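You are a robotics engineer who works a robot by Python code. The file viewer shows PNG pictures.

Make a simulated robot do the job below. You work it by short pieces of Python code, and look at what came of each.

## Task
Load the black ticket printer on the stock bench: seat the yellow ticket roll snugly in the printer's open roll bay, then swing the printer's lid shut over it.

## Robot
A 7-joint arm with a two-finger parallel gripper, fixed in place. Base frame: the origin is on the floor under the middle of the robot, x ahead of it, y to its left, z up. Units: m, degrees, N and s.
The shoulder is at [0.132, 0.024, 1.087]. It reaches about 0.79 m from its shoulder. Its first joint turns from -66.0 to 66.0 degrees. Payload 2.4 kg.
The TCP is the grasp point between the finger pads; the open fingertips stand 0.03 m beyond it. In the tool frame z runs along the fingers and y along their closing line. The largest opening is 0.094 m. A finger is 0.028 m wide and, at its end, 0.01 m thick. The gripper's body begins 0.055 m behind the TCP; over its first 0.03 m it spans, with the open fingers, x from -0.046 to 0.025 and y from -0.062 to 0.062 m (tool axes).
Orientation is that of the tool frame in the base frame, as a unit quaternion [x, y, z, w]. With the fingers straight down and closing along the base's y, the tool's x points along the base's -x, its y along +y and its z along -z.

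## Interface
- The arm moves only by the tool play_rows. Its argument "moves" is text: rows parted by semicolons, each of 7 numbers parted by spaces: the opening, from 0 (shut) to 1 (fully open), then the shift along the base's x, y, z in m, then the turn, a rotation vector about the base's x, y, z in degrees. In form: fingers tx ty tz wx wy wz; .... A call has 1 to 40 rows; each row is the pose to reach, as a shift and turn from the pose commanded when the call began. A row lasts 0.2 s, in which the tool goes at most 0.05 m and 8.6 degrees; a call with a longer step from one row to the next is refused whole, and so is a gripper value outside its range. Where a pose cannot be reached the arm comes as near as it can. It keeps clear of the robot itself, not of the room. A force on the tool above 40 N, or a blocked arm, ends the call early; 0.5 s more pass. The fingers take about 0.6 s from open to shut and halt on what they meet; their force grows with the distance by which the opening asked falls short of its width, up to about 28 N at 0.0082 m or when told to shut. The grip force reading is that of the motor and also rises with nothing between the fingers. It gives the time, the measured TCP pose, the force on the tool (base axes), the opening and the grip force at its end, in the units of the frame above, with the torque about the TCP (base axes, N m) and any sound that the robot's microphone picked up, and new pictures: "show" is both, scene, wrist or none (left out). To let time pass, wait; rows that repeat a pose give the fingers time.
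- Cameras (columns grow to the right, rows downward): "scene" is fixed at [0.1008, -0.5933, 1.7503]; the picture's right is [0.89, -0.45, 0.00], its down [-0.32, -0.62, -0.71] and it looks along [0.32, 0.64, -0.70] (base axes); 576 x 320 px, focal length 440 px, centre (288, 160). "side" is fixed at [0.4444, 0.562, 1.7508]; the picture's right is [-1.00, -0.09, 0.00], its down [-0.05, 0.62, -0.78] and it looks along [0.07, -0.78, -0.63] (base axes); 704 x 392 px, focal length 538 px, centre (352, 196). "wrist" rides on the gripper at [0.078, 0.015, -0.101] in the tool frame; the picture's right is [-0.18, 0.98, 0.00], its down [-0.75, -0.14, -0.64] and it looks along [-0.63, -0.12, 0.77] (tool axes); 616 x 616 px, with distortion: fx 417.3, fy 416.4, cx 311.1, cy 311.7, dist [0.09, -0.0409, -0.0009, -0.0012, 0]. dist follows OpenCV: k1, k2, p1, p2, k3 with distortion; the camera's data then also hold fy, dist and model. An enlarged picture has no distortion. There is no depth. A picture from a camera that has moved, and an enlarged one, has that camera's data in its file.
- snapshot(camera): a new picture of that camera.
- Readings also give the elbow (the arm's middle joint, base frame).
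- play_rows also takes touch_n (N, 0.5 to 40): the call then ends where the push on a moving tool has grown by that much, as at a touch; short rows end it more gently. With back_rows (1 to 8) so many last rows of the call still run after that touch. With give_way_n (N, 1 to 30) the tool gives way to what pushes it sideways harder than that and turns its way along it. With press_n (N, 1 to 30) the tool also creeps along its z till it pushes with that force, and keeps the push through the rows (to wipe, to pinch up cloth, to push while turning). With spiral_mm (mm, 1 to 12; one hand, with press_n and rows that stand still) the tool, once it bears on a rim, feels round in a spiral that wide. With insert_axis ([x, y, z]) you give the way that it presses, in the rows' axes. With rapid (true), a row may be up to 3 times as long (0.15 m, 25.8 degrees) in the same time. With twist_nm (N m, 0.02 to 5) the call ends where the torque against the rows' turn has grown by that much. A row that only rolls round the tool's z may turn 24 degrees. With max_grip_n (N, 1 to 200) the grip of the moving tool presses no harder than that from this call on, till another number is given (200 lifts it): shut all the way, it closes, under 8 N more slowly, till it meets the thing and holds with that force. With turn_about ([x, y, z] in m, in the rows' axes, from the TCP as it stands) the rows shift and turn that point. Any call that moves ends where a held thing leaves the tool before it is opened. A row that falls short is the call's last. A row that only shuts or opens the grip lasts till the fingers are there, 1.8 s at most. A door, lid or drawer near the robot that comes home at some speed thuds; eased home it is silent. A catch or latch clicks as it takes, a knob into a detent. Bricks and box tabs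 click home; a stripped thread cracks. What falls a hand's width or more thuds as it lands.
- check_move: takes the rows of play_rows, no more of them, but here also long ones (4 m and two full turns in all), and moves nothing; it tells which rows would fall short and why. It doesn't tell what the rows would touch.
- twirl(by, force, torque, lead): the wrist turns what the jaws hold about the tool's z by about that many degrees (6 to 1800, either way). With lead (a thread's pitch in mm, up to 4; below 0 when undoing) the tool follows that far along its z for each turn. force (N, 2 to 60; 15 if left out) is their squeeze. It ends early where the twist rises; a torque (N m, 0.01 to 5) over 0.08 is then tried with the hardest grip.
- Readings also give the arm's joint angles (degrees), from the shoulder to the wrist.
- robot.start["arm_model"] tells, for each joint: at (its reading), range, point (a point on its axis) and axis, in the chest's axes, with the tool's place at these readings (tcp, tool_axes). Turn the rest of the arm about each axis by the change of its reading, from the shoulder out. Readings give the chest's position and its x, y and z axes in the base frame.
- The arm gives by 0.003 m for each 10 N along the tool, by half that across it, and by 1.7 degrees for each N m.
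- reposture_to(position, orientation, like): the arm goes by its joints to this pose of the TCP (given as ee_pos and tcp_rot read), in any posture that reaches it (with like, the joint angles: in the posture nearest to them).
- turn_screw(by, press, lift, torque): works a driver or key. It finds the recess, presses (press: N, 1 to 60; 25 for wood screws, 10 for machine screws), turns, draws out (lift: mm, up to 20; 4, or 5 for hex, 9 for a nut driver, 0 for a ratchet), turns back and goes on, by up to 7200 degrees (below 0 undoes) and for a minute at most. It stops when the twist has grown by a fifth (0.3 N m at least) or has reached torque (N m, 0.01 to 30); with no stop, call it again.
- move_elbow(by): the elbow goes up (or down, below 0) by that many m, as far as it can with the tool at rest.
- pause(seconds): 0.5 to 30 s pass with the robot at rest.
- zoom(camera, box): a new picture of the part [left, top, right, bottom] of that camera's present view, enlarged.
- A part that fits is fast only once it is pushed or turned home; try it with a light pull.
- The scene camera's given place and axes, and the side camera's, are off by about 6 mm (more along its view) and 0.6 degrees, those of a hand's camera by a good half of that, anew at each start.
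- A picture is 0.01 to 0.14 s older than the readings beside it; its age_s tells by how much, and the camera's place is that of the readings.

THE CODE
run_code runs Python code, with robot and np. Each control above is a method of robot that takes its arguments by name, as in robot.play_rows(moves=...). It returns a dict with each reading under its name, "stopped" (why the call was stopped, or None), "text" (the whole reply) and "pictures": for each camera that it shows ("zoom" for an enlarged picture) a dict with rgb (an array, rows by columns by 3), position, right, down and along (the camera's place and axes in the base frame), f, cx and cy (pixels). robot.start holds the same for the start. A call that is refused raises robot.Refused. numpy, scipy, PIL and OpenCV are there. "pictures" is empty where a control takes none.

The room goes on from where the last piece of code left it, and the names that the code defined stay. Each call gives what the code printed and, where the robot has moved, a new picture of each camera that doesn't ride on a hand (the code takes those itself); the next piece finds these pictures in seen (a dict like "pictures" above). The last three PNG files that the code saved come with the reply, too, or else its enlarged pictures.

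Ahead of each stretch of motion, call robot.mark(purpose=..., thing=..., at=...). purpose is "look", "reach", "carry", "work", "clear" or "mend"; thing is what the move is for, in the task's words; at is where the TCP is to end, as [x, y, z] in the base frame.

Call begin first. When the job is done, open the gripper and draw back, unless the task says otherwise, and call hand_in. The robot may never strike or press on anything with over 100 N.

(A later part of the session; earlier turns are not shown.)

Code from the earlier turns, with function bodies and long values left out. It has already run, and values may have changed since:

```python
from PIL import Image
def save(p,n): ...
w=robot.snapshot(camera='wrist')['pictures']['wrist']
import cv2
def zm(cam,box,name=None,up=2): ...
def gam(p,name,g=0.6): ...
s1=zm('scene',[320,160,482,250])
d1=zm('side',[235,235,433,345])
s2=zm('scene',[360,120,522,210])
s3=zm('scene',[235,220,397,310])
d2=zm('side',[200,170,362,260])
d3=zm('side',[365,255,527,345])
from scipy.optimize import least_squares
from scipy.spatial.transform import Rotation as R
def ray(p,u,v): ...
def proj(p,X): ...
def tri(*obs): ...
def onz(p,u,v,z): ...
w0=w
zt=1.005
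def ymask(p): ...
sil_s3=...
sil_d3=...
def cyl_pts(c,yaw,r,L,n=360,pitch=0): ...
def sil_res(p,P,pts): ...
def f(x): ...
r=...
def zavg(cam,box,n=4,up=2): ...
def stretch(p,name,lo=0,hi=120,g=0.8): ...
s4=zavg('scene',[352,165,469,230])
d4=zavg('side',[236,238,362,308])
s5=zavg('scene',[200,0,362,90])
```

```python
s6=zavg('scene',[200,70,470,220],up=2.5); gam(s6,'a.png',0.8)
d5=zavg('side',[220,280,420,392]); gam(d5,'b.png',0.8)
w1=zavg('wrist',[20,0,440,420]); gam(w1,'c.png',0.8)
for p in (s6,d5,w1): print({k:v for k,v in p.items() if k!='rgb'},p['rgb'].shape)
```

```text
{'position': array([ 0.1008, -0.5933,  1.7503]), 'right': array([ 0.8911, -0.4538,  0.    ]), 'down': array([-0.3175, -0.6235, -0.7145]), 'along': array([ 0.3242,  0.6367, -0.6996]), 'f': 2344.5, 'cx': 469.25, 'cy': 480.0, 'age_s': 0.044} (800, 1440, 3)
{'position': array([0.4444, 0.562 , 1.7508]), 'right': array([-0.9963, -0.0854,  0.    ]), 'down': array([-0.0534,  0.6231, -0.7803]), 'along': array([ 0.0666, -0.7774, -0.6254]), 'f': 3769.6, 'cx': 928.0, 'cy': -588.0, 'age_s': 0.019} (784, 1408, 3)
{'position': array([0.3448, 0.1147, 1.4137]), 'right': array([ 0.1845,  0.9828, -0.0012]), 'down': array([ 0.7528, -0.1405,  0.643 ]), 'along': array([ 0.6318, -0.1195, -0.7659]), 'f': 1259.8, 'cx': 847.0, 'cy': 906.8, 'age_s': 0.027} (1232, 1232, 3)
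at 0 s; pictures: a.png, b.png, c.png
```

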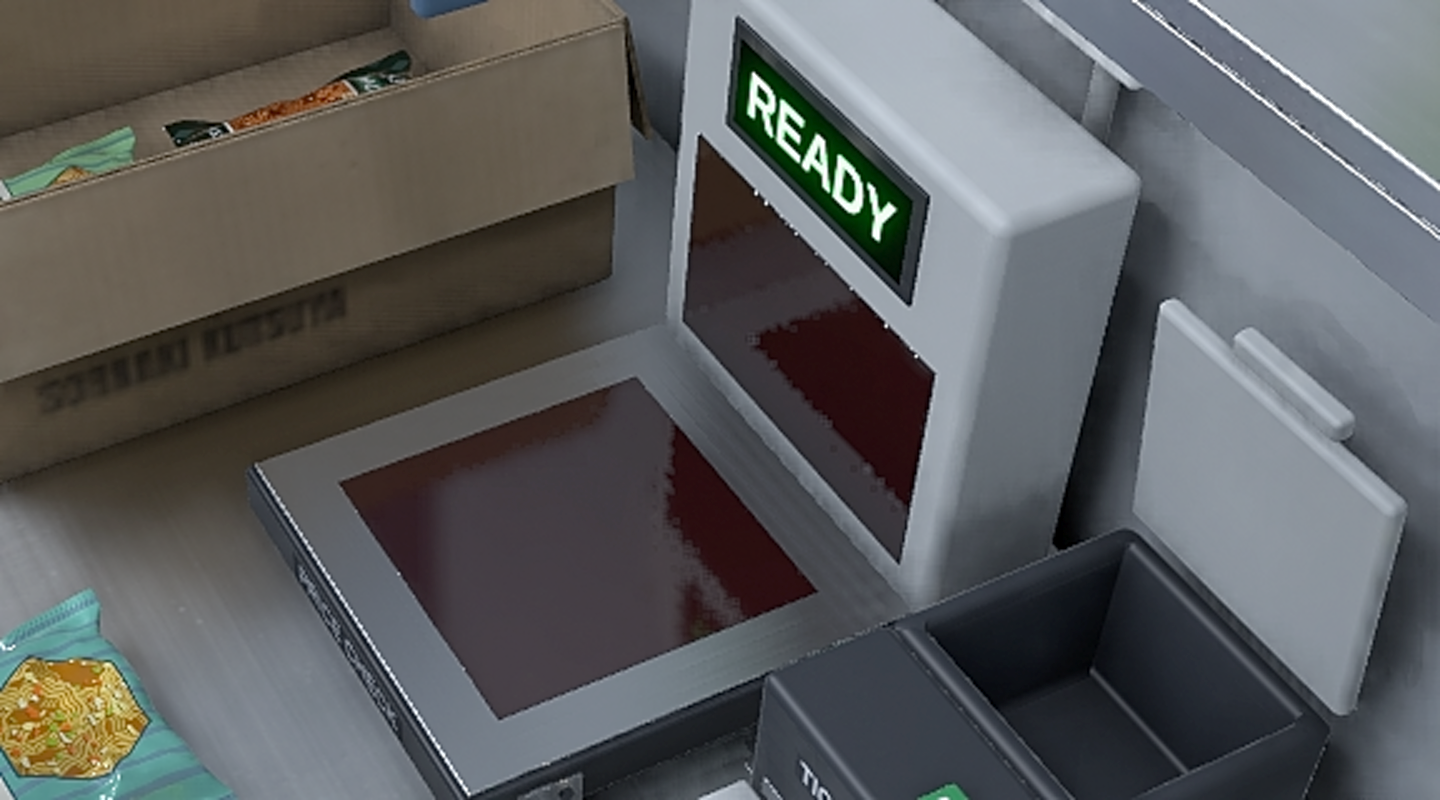

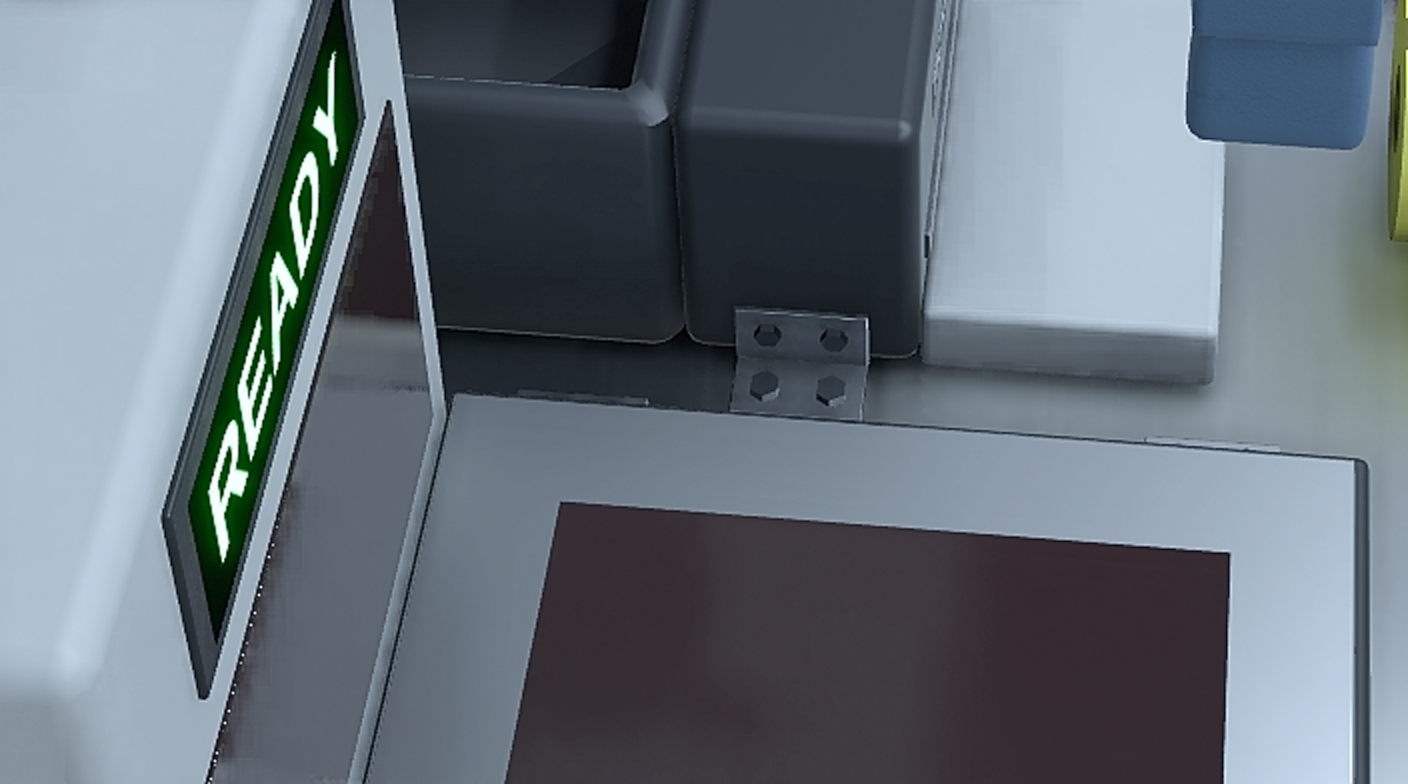

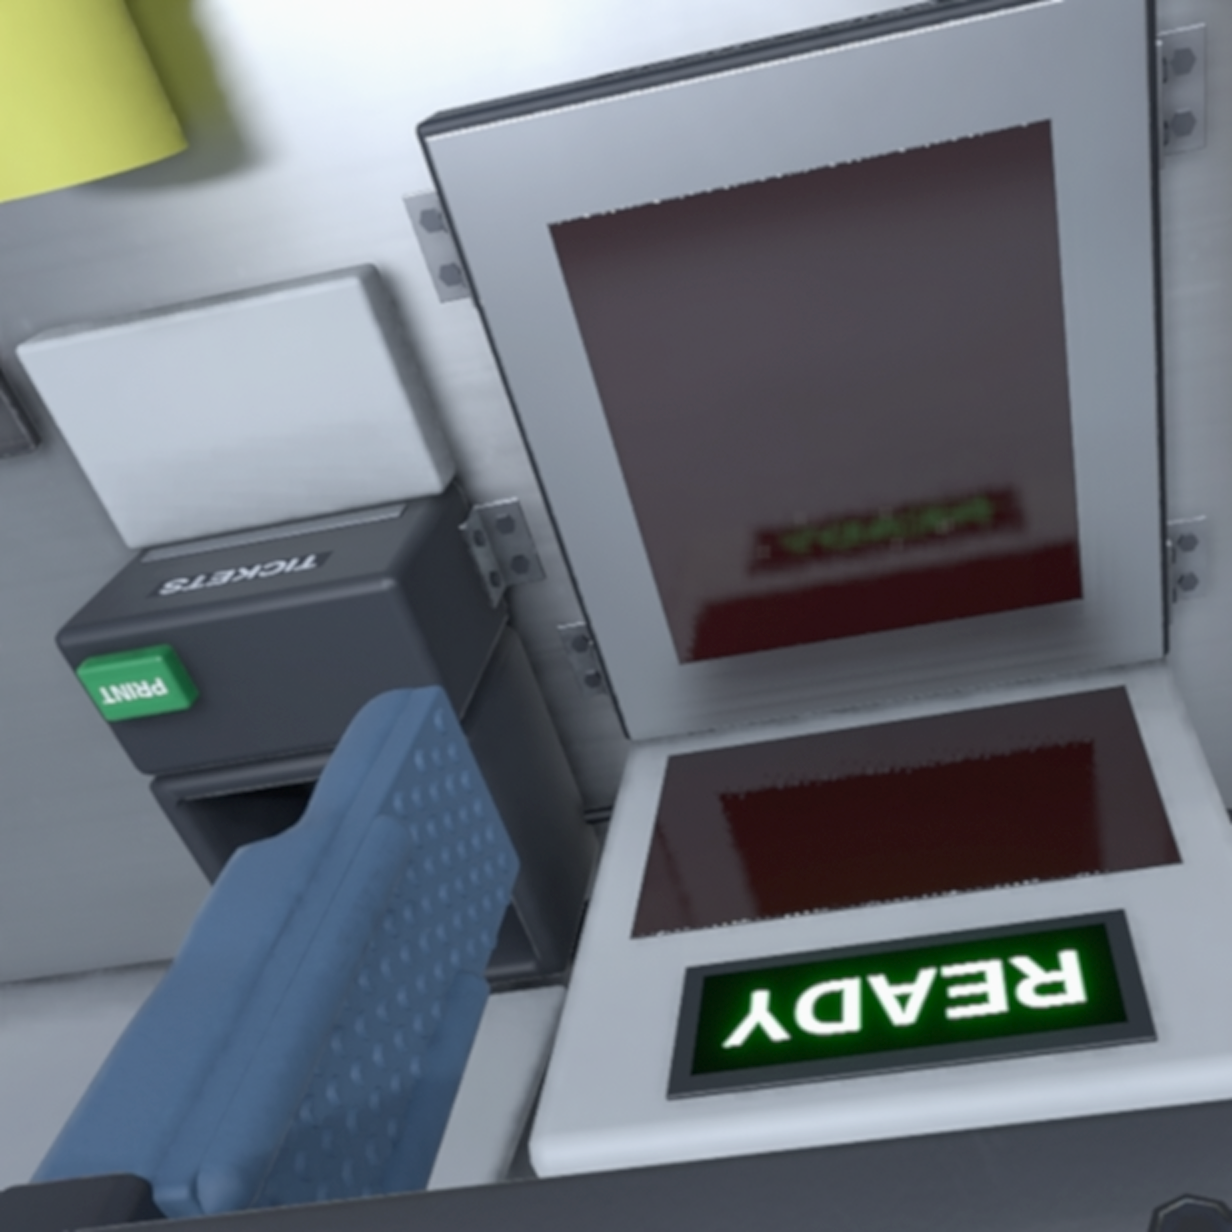

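```python
def camid(p):
    if np.allclose(p['position'],[0.1008,-0.5933,1.7503]): return 0
    if np.allclose(p['position'],[0.4444,0.562,1.7508]): return 1
    return 2
def corr(p,C):
    c=C[camid(p)]; q=dict(p)
    M=np.stack([p['right'],p['down'],p['along']],1)
    U,_,Vt=np.linalg.svd(M); M=U@Vt
    q['position']=p['position']+M@c[:3]
    M2=M@R.from_rotvec(c[3:]).as_matrix()
    q['right'],q['down'],q['along']=M2.T
    return q
OB={
'pw_fm':[(s6,500,719),(d5,1231,552),(w1,549,224)],
'pw_bm':[(s6,819,592),(d5,560,502),(w1,679,664)],
'pw_fp':[(s6,339,484),(w1,1051,119)],
'pw_bp':[(s6,637,377),(w1,1083,598)],
'tw_lm':[(s6,900,564),(d5,433,415),(w1,668,757)],
'tw_um':[(s6,934,374),(d5,389,100),(w1,631,938)],
'tw_lp':[(s6,682,320),(w1,1126,686)],
'tw_up':[(s6,698,134),(w1,1182,862)],
'ds_lm':[(s6,909,305),(d5,364,122),(w1,686,968)],
'ds_um':[(s6,927,196),(d4,356,367),(w1,667,1096)],
'ds_lp':[(s6,726,124),(d5,207,698),(w1,1124,909)],
'ds_up':[(s6,736,17),(d5,167,519),(w1,1157,1037)],
'boltA':[(d5,832,389),(w1,505,524)],
'boltB':[(d5,764,385),(w1,519,565)],
'boltC':[(s3,470,48),(w1,430,221)],
'boltD':[(s3,519,29),(w1,449,275)],
'print_I':[(s4,273,581),(d4,1214,169),(w1,133,692)],
'fb_p':[(s1,175,262),(d1,808,452),(w1,393,583)],
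'tray_p':[(s3,543,65),(d3,241,628),(w1,360,275)],
'tab_m':[(s2,655,207),(d2,465,247)],
'tab_p':[(s2,522,90),(d2,400,422)],
}
SIG={'fb_p':2.5,'tray_p':2.5,'tab_m':4,'tab_p':4}
AN=[((0.4212,0.1002-0.0565,1.2838),s5,610,511),((0.4212,0.1473,1.2833),s5,444,332),((0.4212,0.1567,1.2838),d3,318,397),((0.4212,0.0531,1.2833),w1,483,785)]
names=list(OB); X0=np.array([tri(*OB[n])[0] for n in names])
def ba(x):
    C=x[:18].reshape(3,6); yaw=x[18]; X=dict(zip(names,x[19:].reshape(-1,3))); r=[]
    for n in names:
        for p,u,v in OB[n]:
            q=corr(p,C); dist=np.linalg.norm(X[n]-q['position'])
            r+=list((proj(q,X[n])[0]-[u,v])/p['f']*dist/(0.0005*SIG.get(n,1)))
    for P,p,u,v in AN:
        q=corr(p,C); P=np.array(P); dist=np.linalg.norm(P-q['position'])
        r+=list((proj(q,P)[0]-[u,v])/p['f']*dist/0.001)
    for i,s in enumerate((1,1,.55)):
        r+=list(C[i,:3]/(s*np.array([.004,.004,.006])))+list(C[i,3:]/(s*np.radians(.4)))
    Rz=R.from_rotvec([0,0,-yaw]).as_matrix(); Y={k:Rz@v for k,v in X.items()}
    def eq(a,b,i): r.append((Y[a][i]-Y[b][i])/0.0002)
    for a in('pw_bm','pw_fp','pw_bp'): eq('pw_fm',a,2)
    eq('pw_fm','pw_fp',0);eq('pw_bm','pw_bp',0);eq('pw_fm','pw_bm',1);eq('pw_fp','pw_bp',1)
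    for t in('tw','ds'):
        for a in('um','lp','up'): eq(t+'_lm',t+'_'+a,0)
        eq(t+'_lm',t+'_um',1);eq(t+'_lp',t+'_up',1);eq(t+'_lm',t+'_lp',2);eq(t+'_um',t+'_up',2)
    for a in 'BCD': eq('boltA','bolt'+a,2)
    return np.array(r)
rb=least_squares(ba,np.r_[np.zeros(19),X0.ravel()],x_scale=0.01)
C=rb.x[:18].reshape(3,6); print(rb.cost,len(rb.fun)-len(rb.x)); print((C[:,:3]*1000).round(1),np.degrees(C[:,3:]).round(2),'yaw',np.degrees(rb.x[18]))
cov=np.linalg.inv(rb.jac.T@rb.jac); sd=np.sqrt(np.diag(cov))
for n,X,s in zip(names,rb.x[19:].reshape(-1,3),sd[19:].reshape(-1,3)): print(n,X.round(4),(s*1000).round(1))
c=lambda p:corr(p,C)
print('bay FL',tri((c(s4),212,214),(c(d4),838,604)))
print('bay FR',tri((c(s4),513,573),(c(d4),925,120)))
print('lid top -y',tri((c(s2),726,318),(c(d2),532,182)))
print('lid top +y',tri((c(s2),421,50),(c(d2),382,593)))
def f(x):
    P=cyl_pts(x[:3],x[3],x[4],x[5])
    return np.r_[sil_res(c(s3),P+[x[6],0,0],sil_s3),sil_res(c(d3),P-[x[6],0,0],sil_d3)]
r=least_squares(f,[0.33,-0.14,0.945,0,0.036,0.1,0],x_scale=[.01]*7,jac=lambda x:np.stack([(f(x+e*1e-4)-f(x-e*1e-4))/2e-4 for e in np.eye(7)],1))
print('roll',r.x.round(4),np.degrees(r.x[3]),r.fun.round(1))
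```

```text
17.0136669728934 74
[[-3.1  0.6  3.1]
 [ 3.5 -0.7  2.2]
 [-0.5 -1.8 -3. ]] [[-0.07  0.22  0.32]
 [ 0.27 -0.15  0.04]
 [ 0.16 -0.05 -0.21]] yaw -0.12968951704568804
pw_fm [ 0.4164 -0.0033  0.9437] [0.9 1.  2.1]
pw_bm [ 0.5849 -0.0038  0.9437] [1.4 1.1 2.2]
pw_fp [0.4168 0.165  0.9437] [0.9 1.1 2.2]
pw_bp [0.5853 0.1646 0.9437] [1.4 1.1 2.2]
tw_lm [ 0.6191 -0.0169  0.9586] [1.4 1.1 2.1]
tw_um [ 0.6191 -0.0168  1.0766] [1.4 1.1 1.5]
tw_lp [0.6195 0.1777 0.9586] [1.4 1.1 2.1]
tw_up [0.6195 0.1777 1.0766] [1.4 1.1 1.5]
ds_lm [0.6185 0.0064 1.0974] [1.3 1.  1.4]
ds_um [0.6184 0.0063 1.1561] [1.3 1.  1.1]
ds_lp [0.6188 0.1543 1.0975] [1.3 1.  1.4]
ds_up [0.6189 0.1544 1.1561] [1.3 1.  1.1]
boltA [ 0.523  -0.064   0.9172] [1.3 1.3 2.3]
boltB [ 0.5412 -0.0642  0.9171] [1.3 1.3 2.3]
boltC [ 0.4119 -0.0504  0.9172] [1.  1.2 2.3]
boltD [ 0.4298 -0.0507  0.9172] [1.1 1.2 2.3]
print_I [ 0.5222 -0.1832  1.0163] [1.3 1.6 1.9]
fb_p [ 0.5043 -0.0793  1.0049] [1.3 1.4 2.2]
tray_p [ 0.422  -0.0773  0.9341] [1.2 1.4 2.5]
tab_m [ 0.6825 -0.1721  1.1498] [2.4 2.3 2.3]
tab_p [ 0.6824 -0.1164  1.1503] [2.3 2.2 2.3]
bay FL (array([ 0.5746, -0.0869,  1.0088]), [0.0011, 0.0011])
bay FR (array([ 0.5744, -0.2001,  1.0072]), [0.0005, 0.0005])
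lid top -y (array([ 0.6781, -0.2081,  1.1395]), [0.0004, 0.0004])
lid top +y (array([ 0.6783, -0.0795,  1.1393]), [0.0001, 0.0001])
roll [ 3.256e-01 -1.478e-01  9.481e-01 -4.000e-04  3.580e-02  9.620e-02
 -1.000e-04] -0.0251056362662862 [ 0.  -0.7  0.5 -0.4 -0.6  0.2  0.3 -0.4 -0.3 -0.1 -0.8  1.6 -0.7 -1.7
  0.5 -0.5  0.9  0.1 -0.2  0.8 -0.2 -0.5  0.5  0.7  0.5  0.2 -0.1]
at 0 s; pictures: none, as the robot has not moved
```

```python
def onx(p,u,v,x):
    o,d=ray(p,u,v);return (o+d*(x-o[0])/d[0]).round(4)
def ony(p,u,v,y):
    o,d=ray(p,u,v);return (o+d*(y-o[1])/d[1]).round(4)
S4,D4,S2,D2,S1=c(s4),c(d4),c(s2),c(d2),c(s1)
for z in (1.008,1.005,1.003,1.001):
    print('z',z)
    print(' backline',onz(S4,590,103,z),onz(S4,850,362,z))
    print(' leftline',onz(S4,573,87,z),onz(S4,375,178,z))
    print(' rightline',onz(D4,405,120,z),onz(D4,900,151,z))
    print(' front sil side',onz(D4,908,170,z),onz(D4,825,595,z),'scene',onz(S4,220,238,z),onz(S4,505,563,z))
    print(' -y wall sil scene',onz(S4,540,565,z),onz(S4,890,404,z), 'side outer',onz(D4,400,63,z),onz(D4,900,94,z))
    print(' +y wall sil side',onz(D4,460,591,z),onz(D4,800,612,z),'scene outer',onz(S4,200,192,z),onz(S4,560,44,z))
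    print(' back outer scene',onz(S4,620,67,z),onz(S4,940,390,z))
    print(' seam',onz(S4,160,228,z),onz(S4,487,620,z),onz(D4,988,130,z),onz(D4,890,650,z))
print('corner',[ (ony(S4,578,90,y),ony(S4,519,295,y),ony(S4,517,312,y-0.003)) for y in(-0.088,-0.090,-0.092)])
print('floor',[(onz(S4,514,318,z),onz(S4,360,393,z),onz(D4,840,473,z)) for z in(0.925,0.922,0.919)])
print('lid bottom -y',ony(S2,657,590,-0.208),'+y',ony(S2,378,325,-0.079))
print('lid edge side',ony(D2,553,200,-0.207),ony(D2,537,600,-0.207))
print('wall/bench',onz(D2,737,0,0.912),onz(D2,533,630,0.912),onz(S1,885,432,0.912),onz(S1,1080,638,0.912))
print('back outer vertical edge',ony(S1,919,335,-0.207),ony(S1,850,508,-0.207))
print('bottom edge -y',onz(S1,600,637,0.913),onz(S1,840,515,0.913))
full_s=zavg('scene',[0,0,576,320],up=2.5); gam(full_s,'a.png',0.8)
full_d=zavg('side',[0,0,704,392],up=2); gam(full_d,'b.png',0.8)
d6=zavg('side',[300,50,600,310],up=2.5); gam(d6,'c.png',0.7)
```

```text
z 1.008
 backline [ 0.6758 -0.0984  1.008 ] [ 0.6764 -0.1882  1.008 ]
 leftline [ 0.6756 -0.0925  1.008 ] [ 0.6164 -0.0946  1.008 ]
 rightline [ 0.6663 -0.1918  1.008 ] [ 0.5781 -0.1915  1.008 ]
 front sil side [ 0.576  -0.1869  1.008 ] [ 0.576  -0.0887  1.008 ] scene [ 0.5737 -0.0933  1.008 ] [ 0.5735 -0.1976  1.008 ]
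 -y wall sil scene [ 0.5798 -0.2014  1.008 ] [ 0.6761 -0.2016  1.008 ] side outer [ 0.6702 -0.2061  1.008 ] [ 0.5801 -0.2058  1.008 ]
 +y wall sil side [ 0.6352 -0.0845  1.008 ] [ 0.5795 -0.0848  1.008 ] scene outer [ 0.5779 -0.0795  1.008 ] [ 0.6818 -0.0797  1.008 ]
 back outer scene [ 0.6896 -0.0924  1.008 ] [ 0.6886 -0.2036  1.008 ]
 seam [ 0.5633 -0.0845  1.008 ] [ 0.5608 -0.2078  1.008 ] [ 0.5634 -0.198   1.008 ] [ 0.5639 -0.0781  1.008 ]
z 1.005
 backline [ 0.6781 -0.0965  1.005 ] [ 0.6788 -0.1866  1.005 ]
 leftline [ 0.6779 -0.0904  1.005 ] [ 0.6185 -0.0925  1.005 ]
 rightline [ 0.6672 -0.1948  1.005 ] [ 0.5786 -0.1945  1.005 ]
 front sil side [ 0.5766 -0.1899  1.005 ] [ 0.5766 -0.0913  1.005 ] scene [ 0.5756 -0.0913  1.005 ] [ 0.5754 -0.196   1.005 ]
 -y wall sil scene [ 0.5817 -0.1999  1.005 ] [ 0.6784 -0.2     1.005 ] side outer [ 0.6711 -0.2092  1.005 ] [ 0.5806 -0.2088  1.005 ]
 +y wall sil side [ 0.636  -0.0871  1.005 ] [ 0.5801 -0.0874  1.005 ] scene outer [ 0.5799 -0.0774  1.005 ] [ 0.6842 -0.0776  1.005 ]
 back outer scene [ 0.692  -0.0903  1.005 ] [ 0.691 -0.202  1.005]
 seam [ 0.5652 -0.0824  1.005 ] [ 0.5626 -0.2063  1.005 ] [ 0.5639 -0.2011  1.005 ] [ 0.5644 -0.0806  1.005 ]
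z 1.003
 backline [ 0.6797 -0.0951  1.003 ] [ 0.6803 -0.1855  1.003 ]
 leftline [ 0.6795 -0.0891  1.003 ] [ 0.6199 -0.0912  1.003 ]
 rightline [ 0.6678 -0.1968  1.003 ] [ 0.579  -0.1965  1.003 ]
 front sil side [ 0.577  -0.1919  1.003 ] [ 0.5769 -0.0931  1.003 ] scene [ 0.5769 -0.09    1.003 ] [ 0.5767 -0.1949  1.003 ]
 -y wall sil scene [ 0.583  -0.1988  1.003 ] [ 0.68  -0.199  1.003] side outer [ 0.6717 -0.2112  1.003 ] [ 0.581  -0.2109  1.003 ]
 +y wall sil side [ 0.6365 -0.0888  1.003 ] [ 0.5805 -0.0891  1.003 ] scene outer [ 0.5811 -0.076   1.003 ] [ 0.6858 -0.0763  1.003 ]
 back outer scene [ 0.6936 -0.089   1.003 ] [ 0.6926 -0.201   1.003 ]
 seam [ 0.5665 -0.081   1.003 ] [ 0.5639 -0.2053  1.003 ] [ 0.5642 -0.2031  1.003 ] [ 0.5647 -0.0823  1.003 ]
z 1.001
 backline [ 0.6813 -0.0938  1.001 ] [ 0.6819 -0.1844  1.001 ]
 leftline [ 0.681  -0.0877  1.001 ] [ 0.6213 -0.0899  1.001 ]
 rightline [ 0.6684 -0.1989  1.001 ] [ 0.5794 -0.1985  1.001 ]
 front sil side [ 0.5773 -0.1939  1.001 ] [ 0.5773 -0.0948  1.001 ] scene [ 0.5782 -0.0886  1.001 ] [ 0.578  -0.1939  1.001 ]
 -y wall sil scene [ 0.5843 -0.1978  1.001 ] [ 0.6816 -0.1979  1.001 ] side outer [ 0.6723 -0.2133  1.001 ] [ 0.5814 -0.213   1.001 ]
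 +y wall sil side [ 0.6371 -0.0906  1.001 ] [ 0.5808 -0.0908  1.001 ] scene outer [ 0.5824 -0.0747  1.001 ] [ 0.6874 -0.0749  1.001 ]
 back outer scene [ 0.6952 -0.0876  1.001 ] [ 0.6942 -0.1999  1.001 ]
 seam [ 0.5677 -0.0797  1.001 ] [ 0.5651 -0.2042  1.001 ] [ 0.5645 -0.2052  1.001 ] [ 0.565  -0.0841  1.001 ]
corner [(array([ 0.6827, -0.088 ,  0.9994]), array([ 0.6822, -0.088 ,  0.9252]), array([ 0.6797, -0.091 ,  0.9232])), (array([ 0.6804, -0.09  ,  1.0024]), array([ 0.6799, -0.09  ,  0.9285]), array([ 0.6774, -0.093 ,  0.9265])), (array([ 0.6781, -0.092 ,  1.0054]), array([ 0.6776, -0.092 ,  0.9318]), array([ 0.6751, -0.095 ,  0.9298]))]
floor [(array([ 0.6765, -0.0933,  0.925 ]), array([ 0.6278, -0.0953,  0.925 ]), array([ 0.5927, -0.1907,  0.925 ])), (array([ 0.6786, -0.0915,  0.922 ]), array([ 0.6297, -0.0935,  0.922 ]), array([ 0.5933, -0.1935,  0.922 ])), (array([ 0.6807, -0.0897,  0.919 ]), array([ 0.6316, -0.0917,  0.919 ]), array([ 0.5938, -0.1962,  0.919 ]))]
lid bottom -y [ 0.6966 -0.208   1.0138] +y [ 0.6934 -0.079   1.0145]
lid edge side [ 0.6734 -0.207   1.1355] [ 0.6895 -0.207   1.0182]
wall/bench [ 0.723  -0.5885  0.912 ] [ 0.7241 -0.3069  0.912 ] [ 0.7246 -0.1883  0.912 ] [ 0.7234 -0.2794  0.912 ]
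back outer vertical edge [ 0.693  -0.207   1.0007] [ 0.6931 -0.207   0.912 ]
bottom edge -y [ 0.5886 -0.2098  0.913 ] [ 0.6876 -0.2081  0.913 ]
at 0 s; pictures: a.png, b.png, c.png
```

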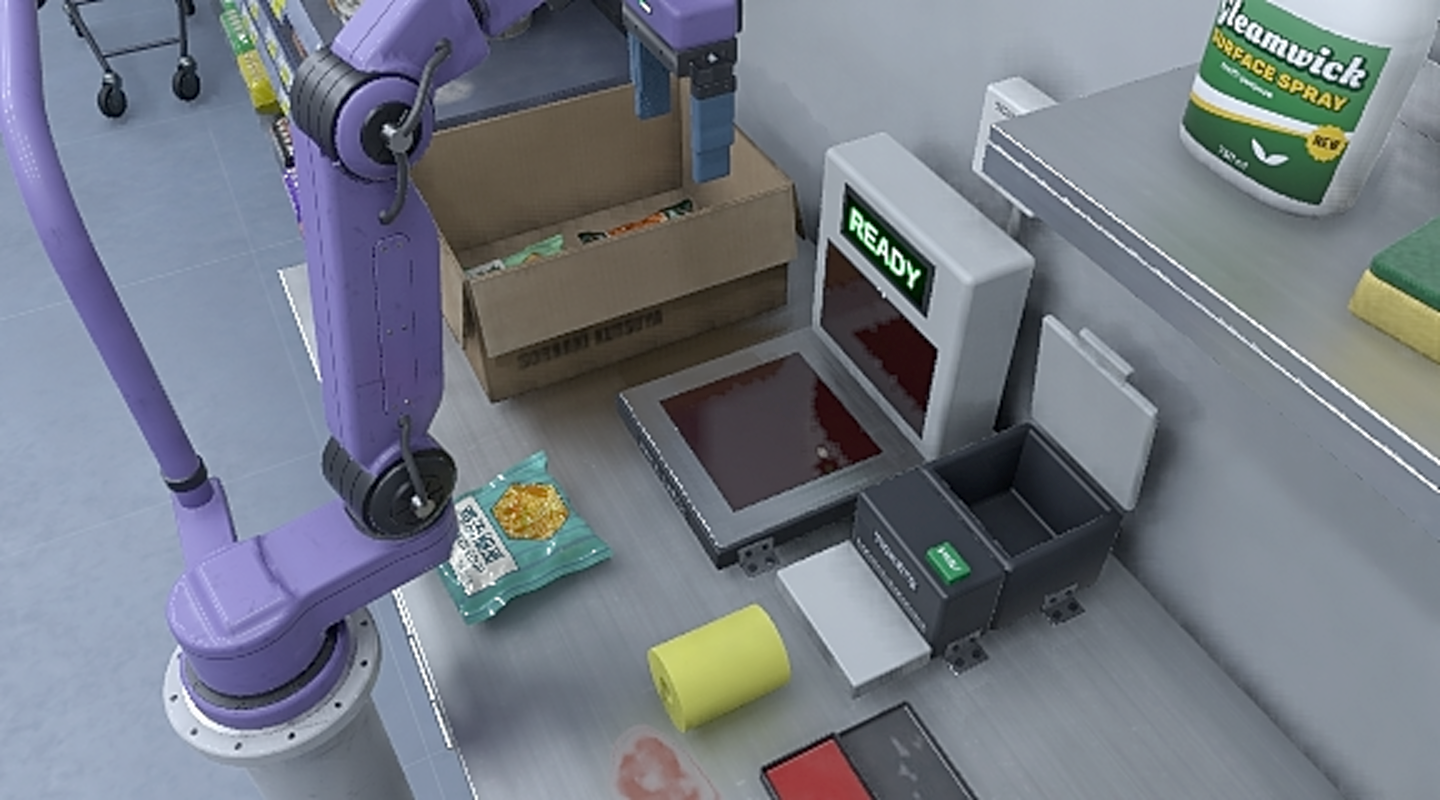

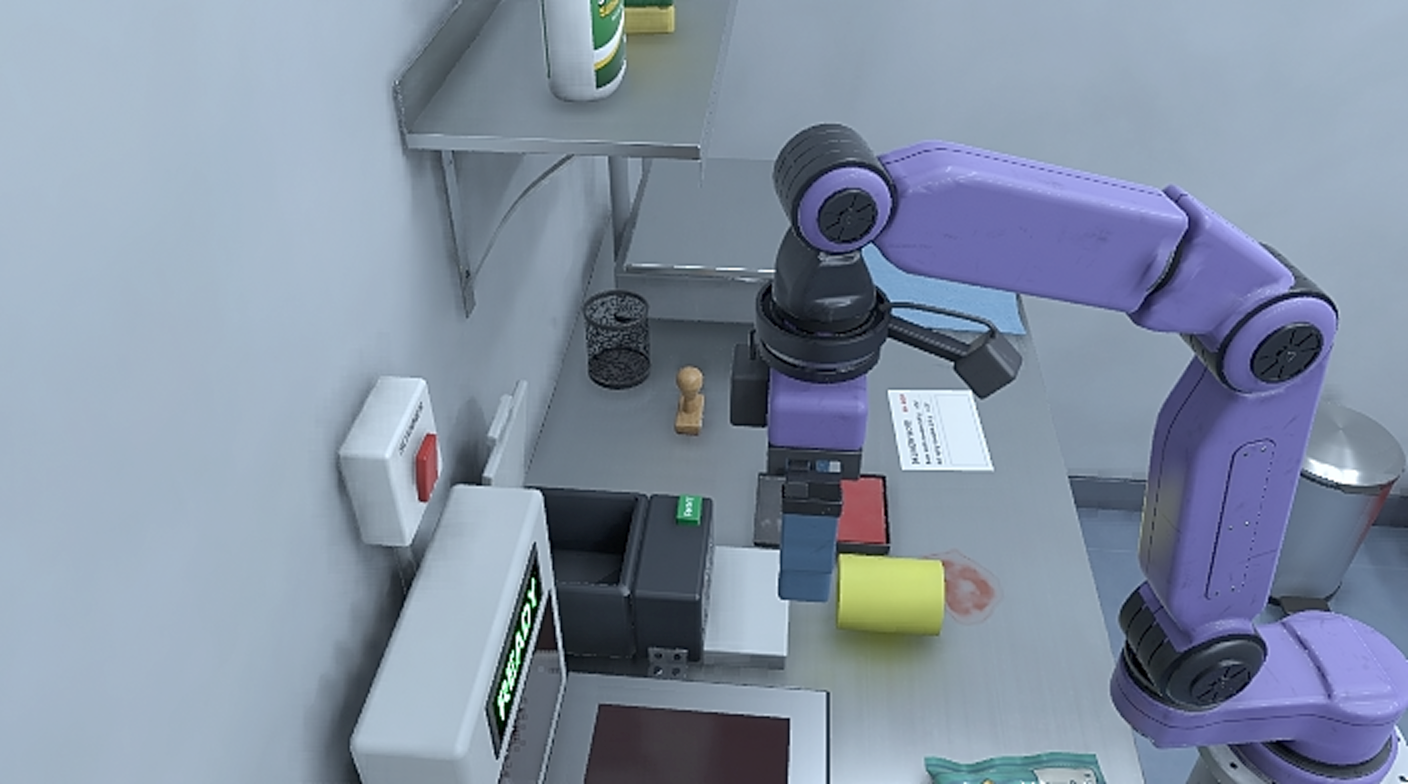

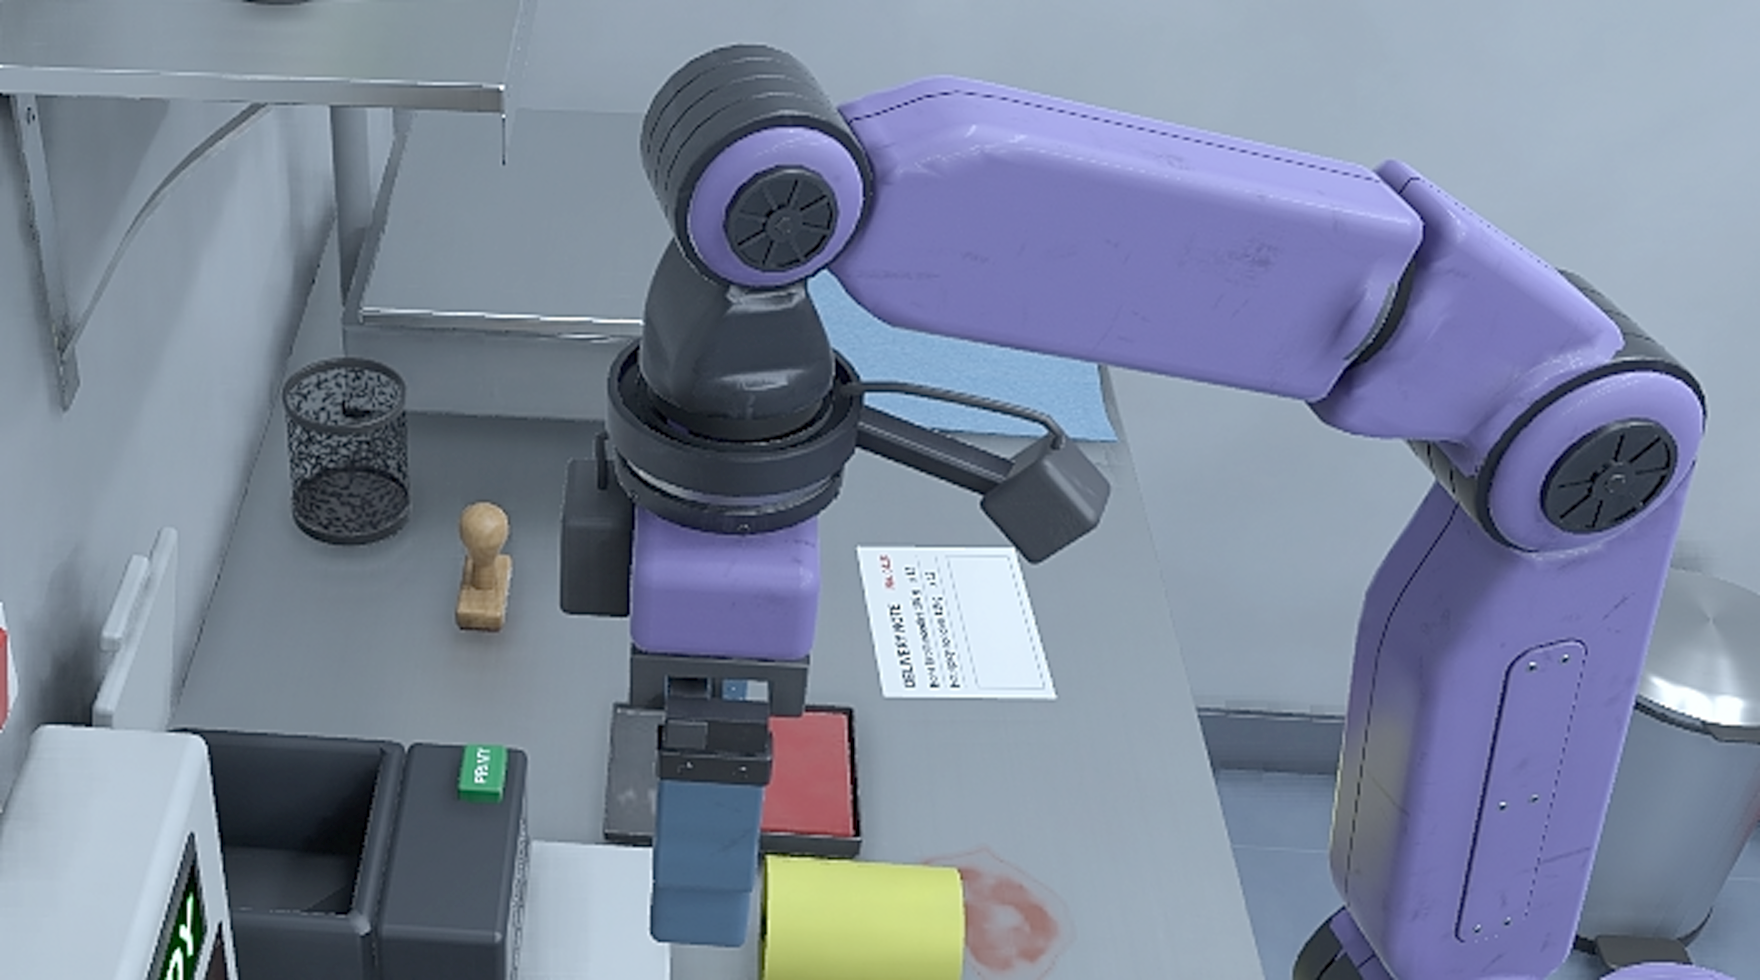

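```python
FS,FD,S5,D6,D3,W1=c(full_s),c(full_d),c(s5),c(d6),c(d3),c(w1)
print('shelf corner',tri((FS,993,126),(FD,700,146)),'lip bottom',tri((FS,982,172),(FD,701,184)))
print('bracket',onx(FD,468,315,0.722),onx(FD,447,152,0.722))
print('tower top corners',tri((FS,968,280),(FD,538,493)),tri((FS,1030,260),(FD,455,488)))
tcp=np.array([0.4212,0.1002,1.3133])
print('rail end',onx(S5,503,152,0.3962)-tcp,onx(S5,506,224,0.3962)-tcp,' far',onx(S5,350,60,0.3962)-tcp)
for y in(-0.045,-0.048,-0.05): print(y,'rail',ony(S5,503,152,tcp[1]+y)-tcp,ony(S5,675,105,tcp[1]+y)-tcp,ony(S5,506,224,tcp[1]+y)-tcp,'side',ony(D6,632,652,tcp[1]-y)-tcp,ony(D6,808,660,tcp[1]-y)-tcp,ony(D6,803,716,tcp[1]-y)-tcp)
print('step',ony(S5,572,437,tcp[1]-0.06)-tcp,ony(S5,665,411,tcp[1]-0.06)-tcp,ony(D3,218,260,tcp[1]+0.06)-tcp,ony(D3,445,275,tcp[1]+0.06)-tcp)
print('clamp',ony(S5,563,286,tcp[1]-0.062)-tcp,ony(S5,672,258,tcp[1]-0.062)-tcp,ony(S5,563,252,tcp[1]-0.062)-tcp,ony(S5,565,198,tcp[1]-0.06)-tcp)
print('wrist: finger profile (near face x=-0.014)')
for uv in [(440,688),(385,692),(362,705),(298,826),(240,848),(170,975),(35,1182),(0,1190),(150,1183),(262,1200)]: print(uv,onx(W1,*uv,tcp[0]-0.0135)-tcp)
w2=zavg('wrist',[400,160,616,440]); gam(w2,'a.png',0.7)
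w3=zavg('wrist',[0,220,260,520]); gam(w3,'b.png',0.7)
for p in (w2,w3): print({k:v for k,v in p.items() if k in('f','cx','cy')},p['rgb'].shape)
```

```text
shelf corner (array([ 0.5069, -0.152 ,  1.4081]), [0.0, 0.0]) lip bottom (array([ 0.5058, -0.1521,  1.3774]), [0.0007, 0.0007])
bracket [ 0.722  -0.2166  1.2053] [ 0.722  -0.2311  1.3565]
tower top corners (array([ 0.6232, -0.0335,  1.1682]), [0.0005, 0.0005]) (array([ 0.6892, -0.0344,  1.167 ]), [0.0009, 0.0009])
rail end [-0.025  -0.0506  0.0758] [-0.025  -0.0511  0.0571]  far [-0.025   0.0434  0.0594]
-0.045 rail [-0.0224 -0.045   0.0726] [ 0.025 -0.045  0.074] [-0.0222 -0.045   0.0535] side [0.0239 0.045  0.0736] [-0.0234  0.045   0.0742] [-0.0238  0.045   0.0537]
-0.048 rail [-0.0238 -0.048   0.0743] [ 0.0234 -0.048   0.0757] [-0.0236 -0.048   0.0553] side [0.0238 0.048  0.0762] [-0.0231  0.048   0.0768] [-0.0235  0.048   0.0565]
-0.05 rail [-0.0247 -0.05    0.0754] [ 0.0223 -0.05    0.0768] [-0.0245 -0.05    0.0565] side [0.0238 0.05   0.0779] [-0.0229  0.05    0.0786] [-0.0233  0.05    0.0583]
step [-0.0122 -0.06   -0.0017] [ 0.0149 -0.06   -0.0017] [ 0.0143  0.06   -0.0017] [-0.0139  0.06   -0.0018]
clamp [-0.0151 -0.062   0.0431] [ 0.0155 -0.062   0.043 ] [-0.0149 -0.062   0.0523] [-0.0131 -0.06    0.0653]
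wrist: finger profile (near face x=-0.014)
(440, 688) [-0.0135 -0.0478 -0.0308]
(385, 692) [-0.0135 -0.0552 -0.0321]
(362, 705) [-0.0135 -0.0574 -0.0298]
(298, 826) [-0.0135 -0.0567 -0.0051]
(240, 848) [-0.0135 -0.0622 -0.0026]
(170, 975) [-0.0135 -0.0613  0.0169]
(35, 1182) [-0.0135 -0.0621  0.0403]
(0, 1190) [-0.0135 -0.0649  0.0407]
(150, 1183) [-0.0135 -0.0516  0.0419]
(262, 1200) [-0.0135 -0.0413  0.0448]
{'f': 1855.6, 'cx': -113.0, 'cy': 665.8} (1232, 1232, 3)
{'f': 1735.8, 'cx': 1257.6, 'cy': 379.8} (1232, 1232, 3)
at 0 s; pictures: a.png, b.png
```

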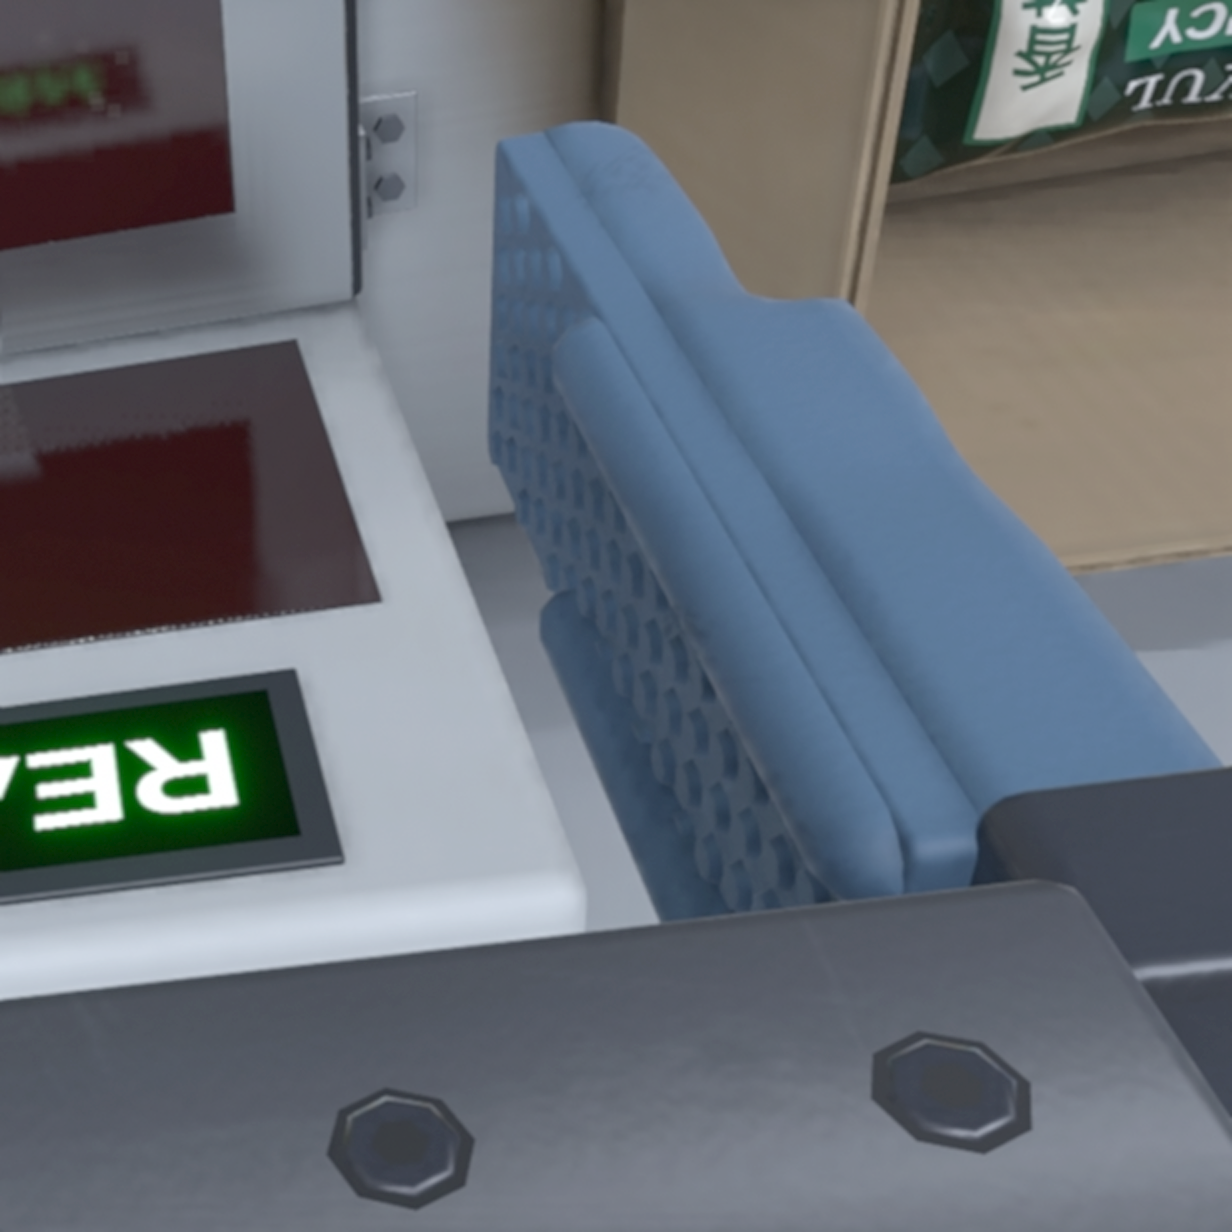

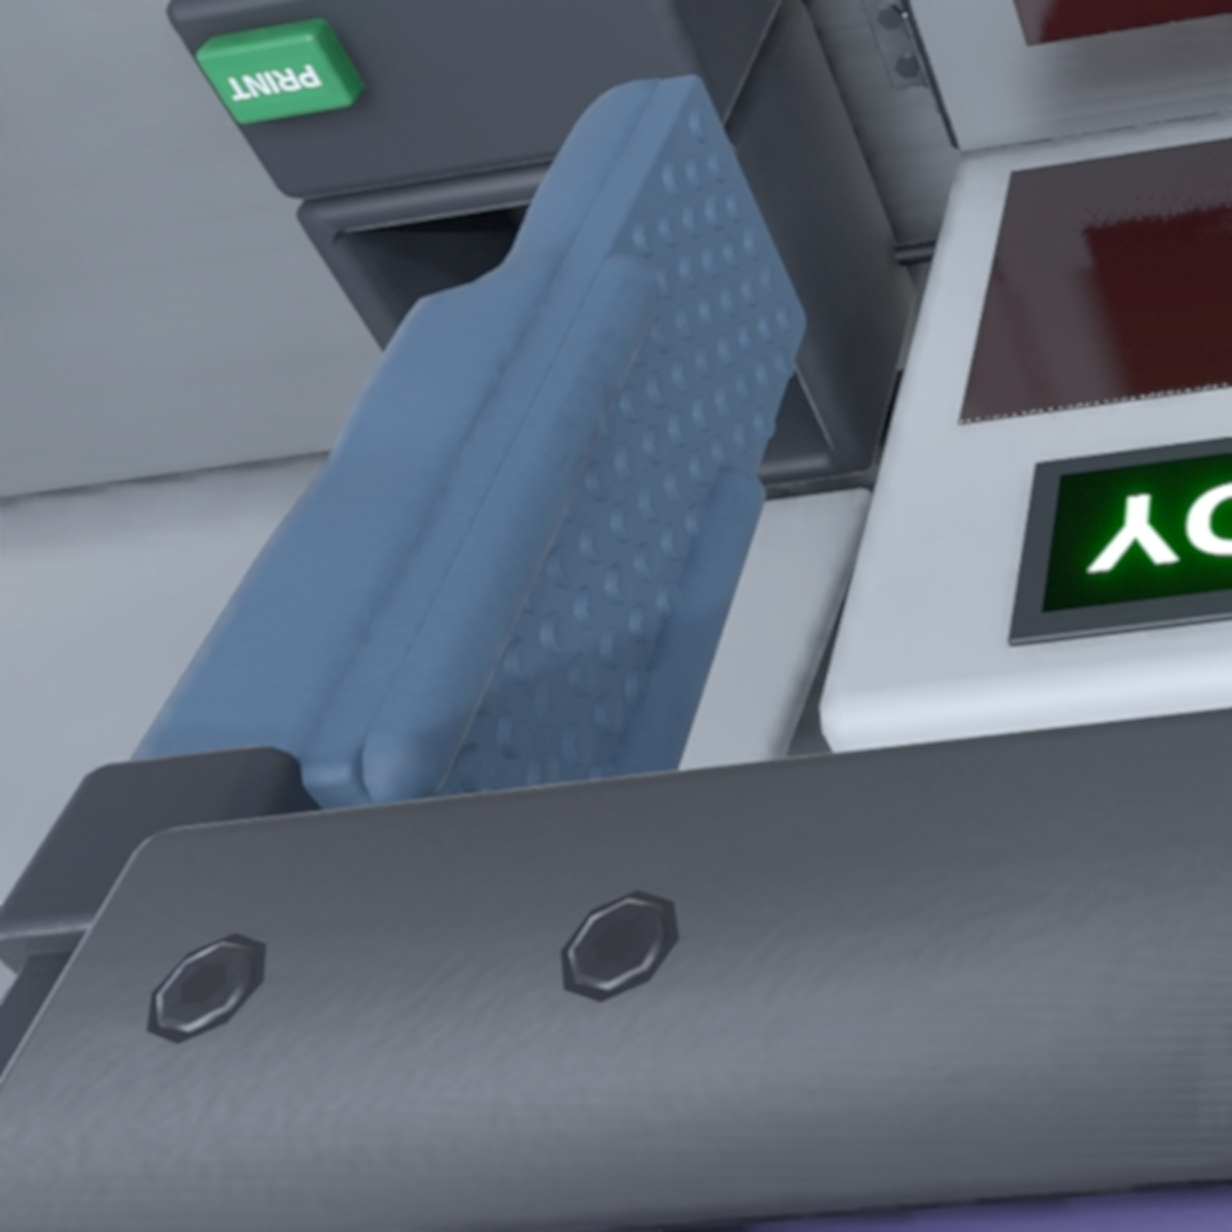

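```python
from scipy.interpolate import PchipInterpolator, CubicSpline
R0=R.from_quat([0,1,0,0])
def rot(lean,yaw=0): return R.from_euler('z',yaw,degrees=True)*R.from_euler('y',-lean,degrees=True)*R0
cmd={'p':np.array(robot.start['ee_pos'],float),'R':R0}
def rows_of(poses):
    out=[]
    for g,p,Rr in poses:
        d=np.array(p)-cmd['p']; wv=(Rr*cmd['R'].inv()).as_rotvec(degrees=True)
        out.append('%.4f %.5f %.5f %.5f %.3f %.3f %.3f'%(g,*d,*wv))
    return '; '.join(out)
def play(poses,**k):
    r=robot.play_rows(moves=rows_of(poses),**k)
    if r['stopped'] is None: cmd['p']=np.array(poses[-1][1],float); cmd['R']=poses[-1][2]
    else: cmd['p']=np.array(r['ee_pos'],float); cmd['R']=R.from_quat(r['tcp_rot'])
    print(r['text']); return r
def ease(n): 
    t=np.arange(1,n+1)/n; return 0.5-0.5*np.cos(np.pi*t)
def bez(P,s):
    P=np.array(P,float); from math import comb
    t=np.linspace(0,1,400); k=len(P)-1
    B=sum(np.outer(comb(k,i)*t**i*(1-t)**(k-i),P[i]) for i in range(k+1))
    L=np.r_[0,np.cumsum(np.linalg.norm(np.diff(B,axis=0),axis=1))]
    return np.stack([np.interp(s*L[-1],L,B[:,i]) for i in range(3)],1)
LEAN=12
tz=rot(LEAN).apply([0,0,1]); print(tz)
roll_c=np.array([0.3256,-0.1478,0.948])
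grasp=roll_c-0.015*tz; pre=grasp-0.07*tz
s=ease(16); P=bez([cmd['p'],[0.37,-0.03,1.25],pre-0.10*tz,pre],s)
app=[(1,p,rot(LEAN*si)) for p,si in zip(P,s)]
print(np.linalg.norm(np.diff(P,axis=0),axis=1).max(),grasp,pre)
print(robot.check_move(moves=rows_of(app+[(1,grasp,rot(LEAN)),(1,[0.33,-0.148,1.08],rot(LEAN)),(1,[0.624,-0.1435,1.07],rot(LEAN)),(1,[0.626,-0.1435,0.972],rot(LEAN)),(1,[0.61,-0.1435,1.1],rot(LEAN)),(1,[0.68,-0.13,1.19],rot(42)),(1,[0.57,-0.13,1.05],rot(42))]))['text'])
```

```text
[ 0.20791169  0.         -0.9781476 ]
0.04015603258143881 [ 0.32248132 -0.1478      0.96267221] [ 0.30792751 -0.1478      1.03114255]
every row is in reach
at 0 s; pictures: scene, side
```

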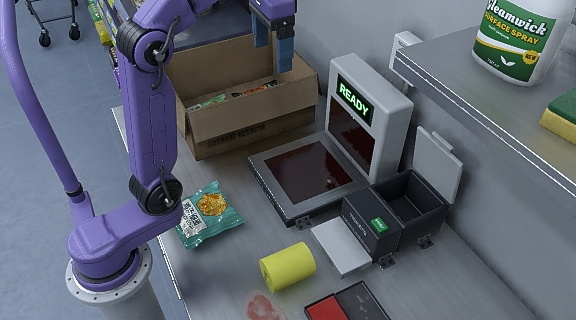

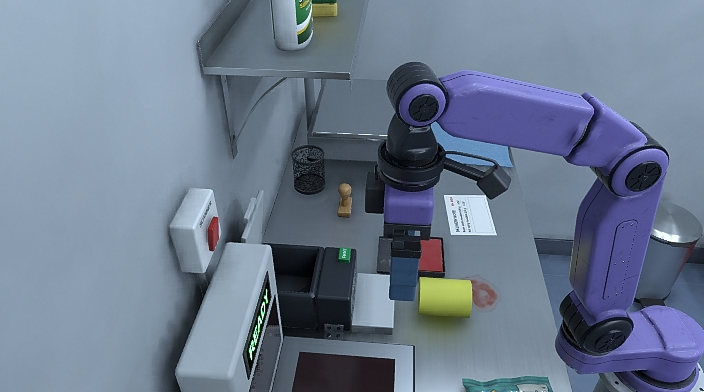

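```python
robot.mark(purpose='reach',thing='yellow ticket roll',at=grasp.round(4).tolist())
r1=play(app,show='wrist')
wA=zavg('wrist',[0,0,616,616])
def overlay(p,P,name,g=0.8):
    im=(255*(p['rgb']/255.)**g).astype(np.uint8).copy()
    for u,v in proj(c(p),P):
        if abs(u)<5000 and abs(v)<5000: cv2.circle(im,(int(round(u)),int(round(v))),1,(255,0,0),-1)
    Image.fromarray(im).save(name)
overlay(wA,cyl_pts(roll_c,0,0.0358,0.0962,90),'a.png')
print({k:v for k,v in wA.items() if k!='rgb'})
sA=zavg('scene',[200,190,380,300]); gam(sA,'b.png',0.8)
dA=zavg('side',[360,210,560,330]); gam(dA,'c.png',0.8)
```

```text
clock: 3.9
ee_pos: [0.3079, -0.147, 1.0301]
tcp_rot: [0.001, 0.995, 0.001, 0.103]
force: [0.4, -0.2, 0.3]
torque: [-0.03, -0.01, -0.01]
gripper_width: 0.0943
grasp_force: 0.0
joint angles: [49.4, -35.2, -6.7, 146.5, 6.1, 28.9, -19.1]
elbow: [0.0822, -0.0969, 1.4124]
joints allow a turn about the tool's z of: [190.0, -160.0]
chest position: [-0.0001, 0.0008, 1.1196]
chest axes: [[1.0, 0.0, 0.0], [0.0, 1.0, 0.0], [0.0, 0.0, 1.0]]
{'position': array([ 0.2117, -0.1314,  1.1144]), 'right': array([0.1821, 0.9825, 0.0395]), 'down': array([ 0.6061, -0.1438,  0.7823]), 'along': array([ 0.7743, -0.1185, -0.6216]), 'f': 862.2, 'cx': 620.2, 'cy': 621.8, 'age_s': 0.036}
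at 4 s; pictures: scene, side, a.png, b.png, c.png
```

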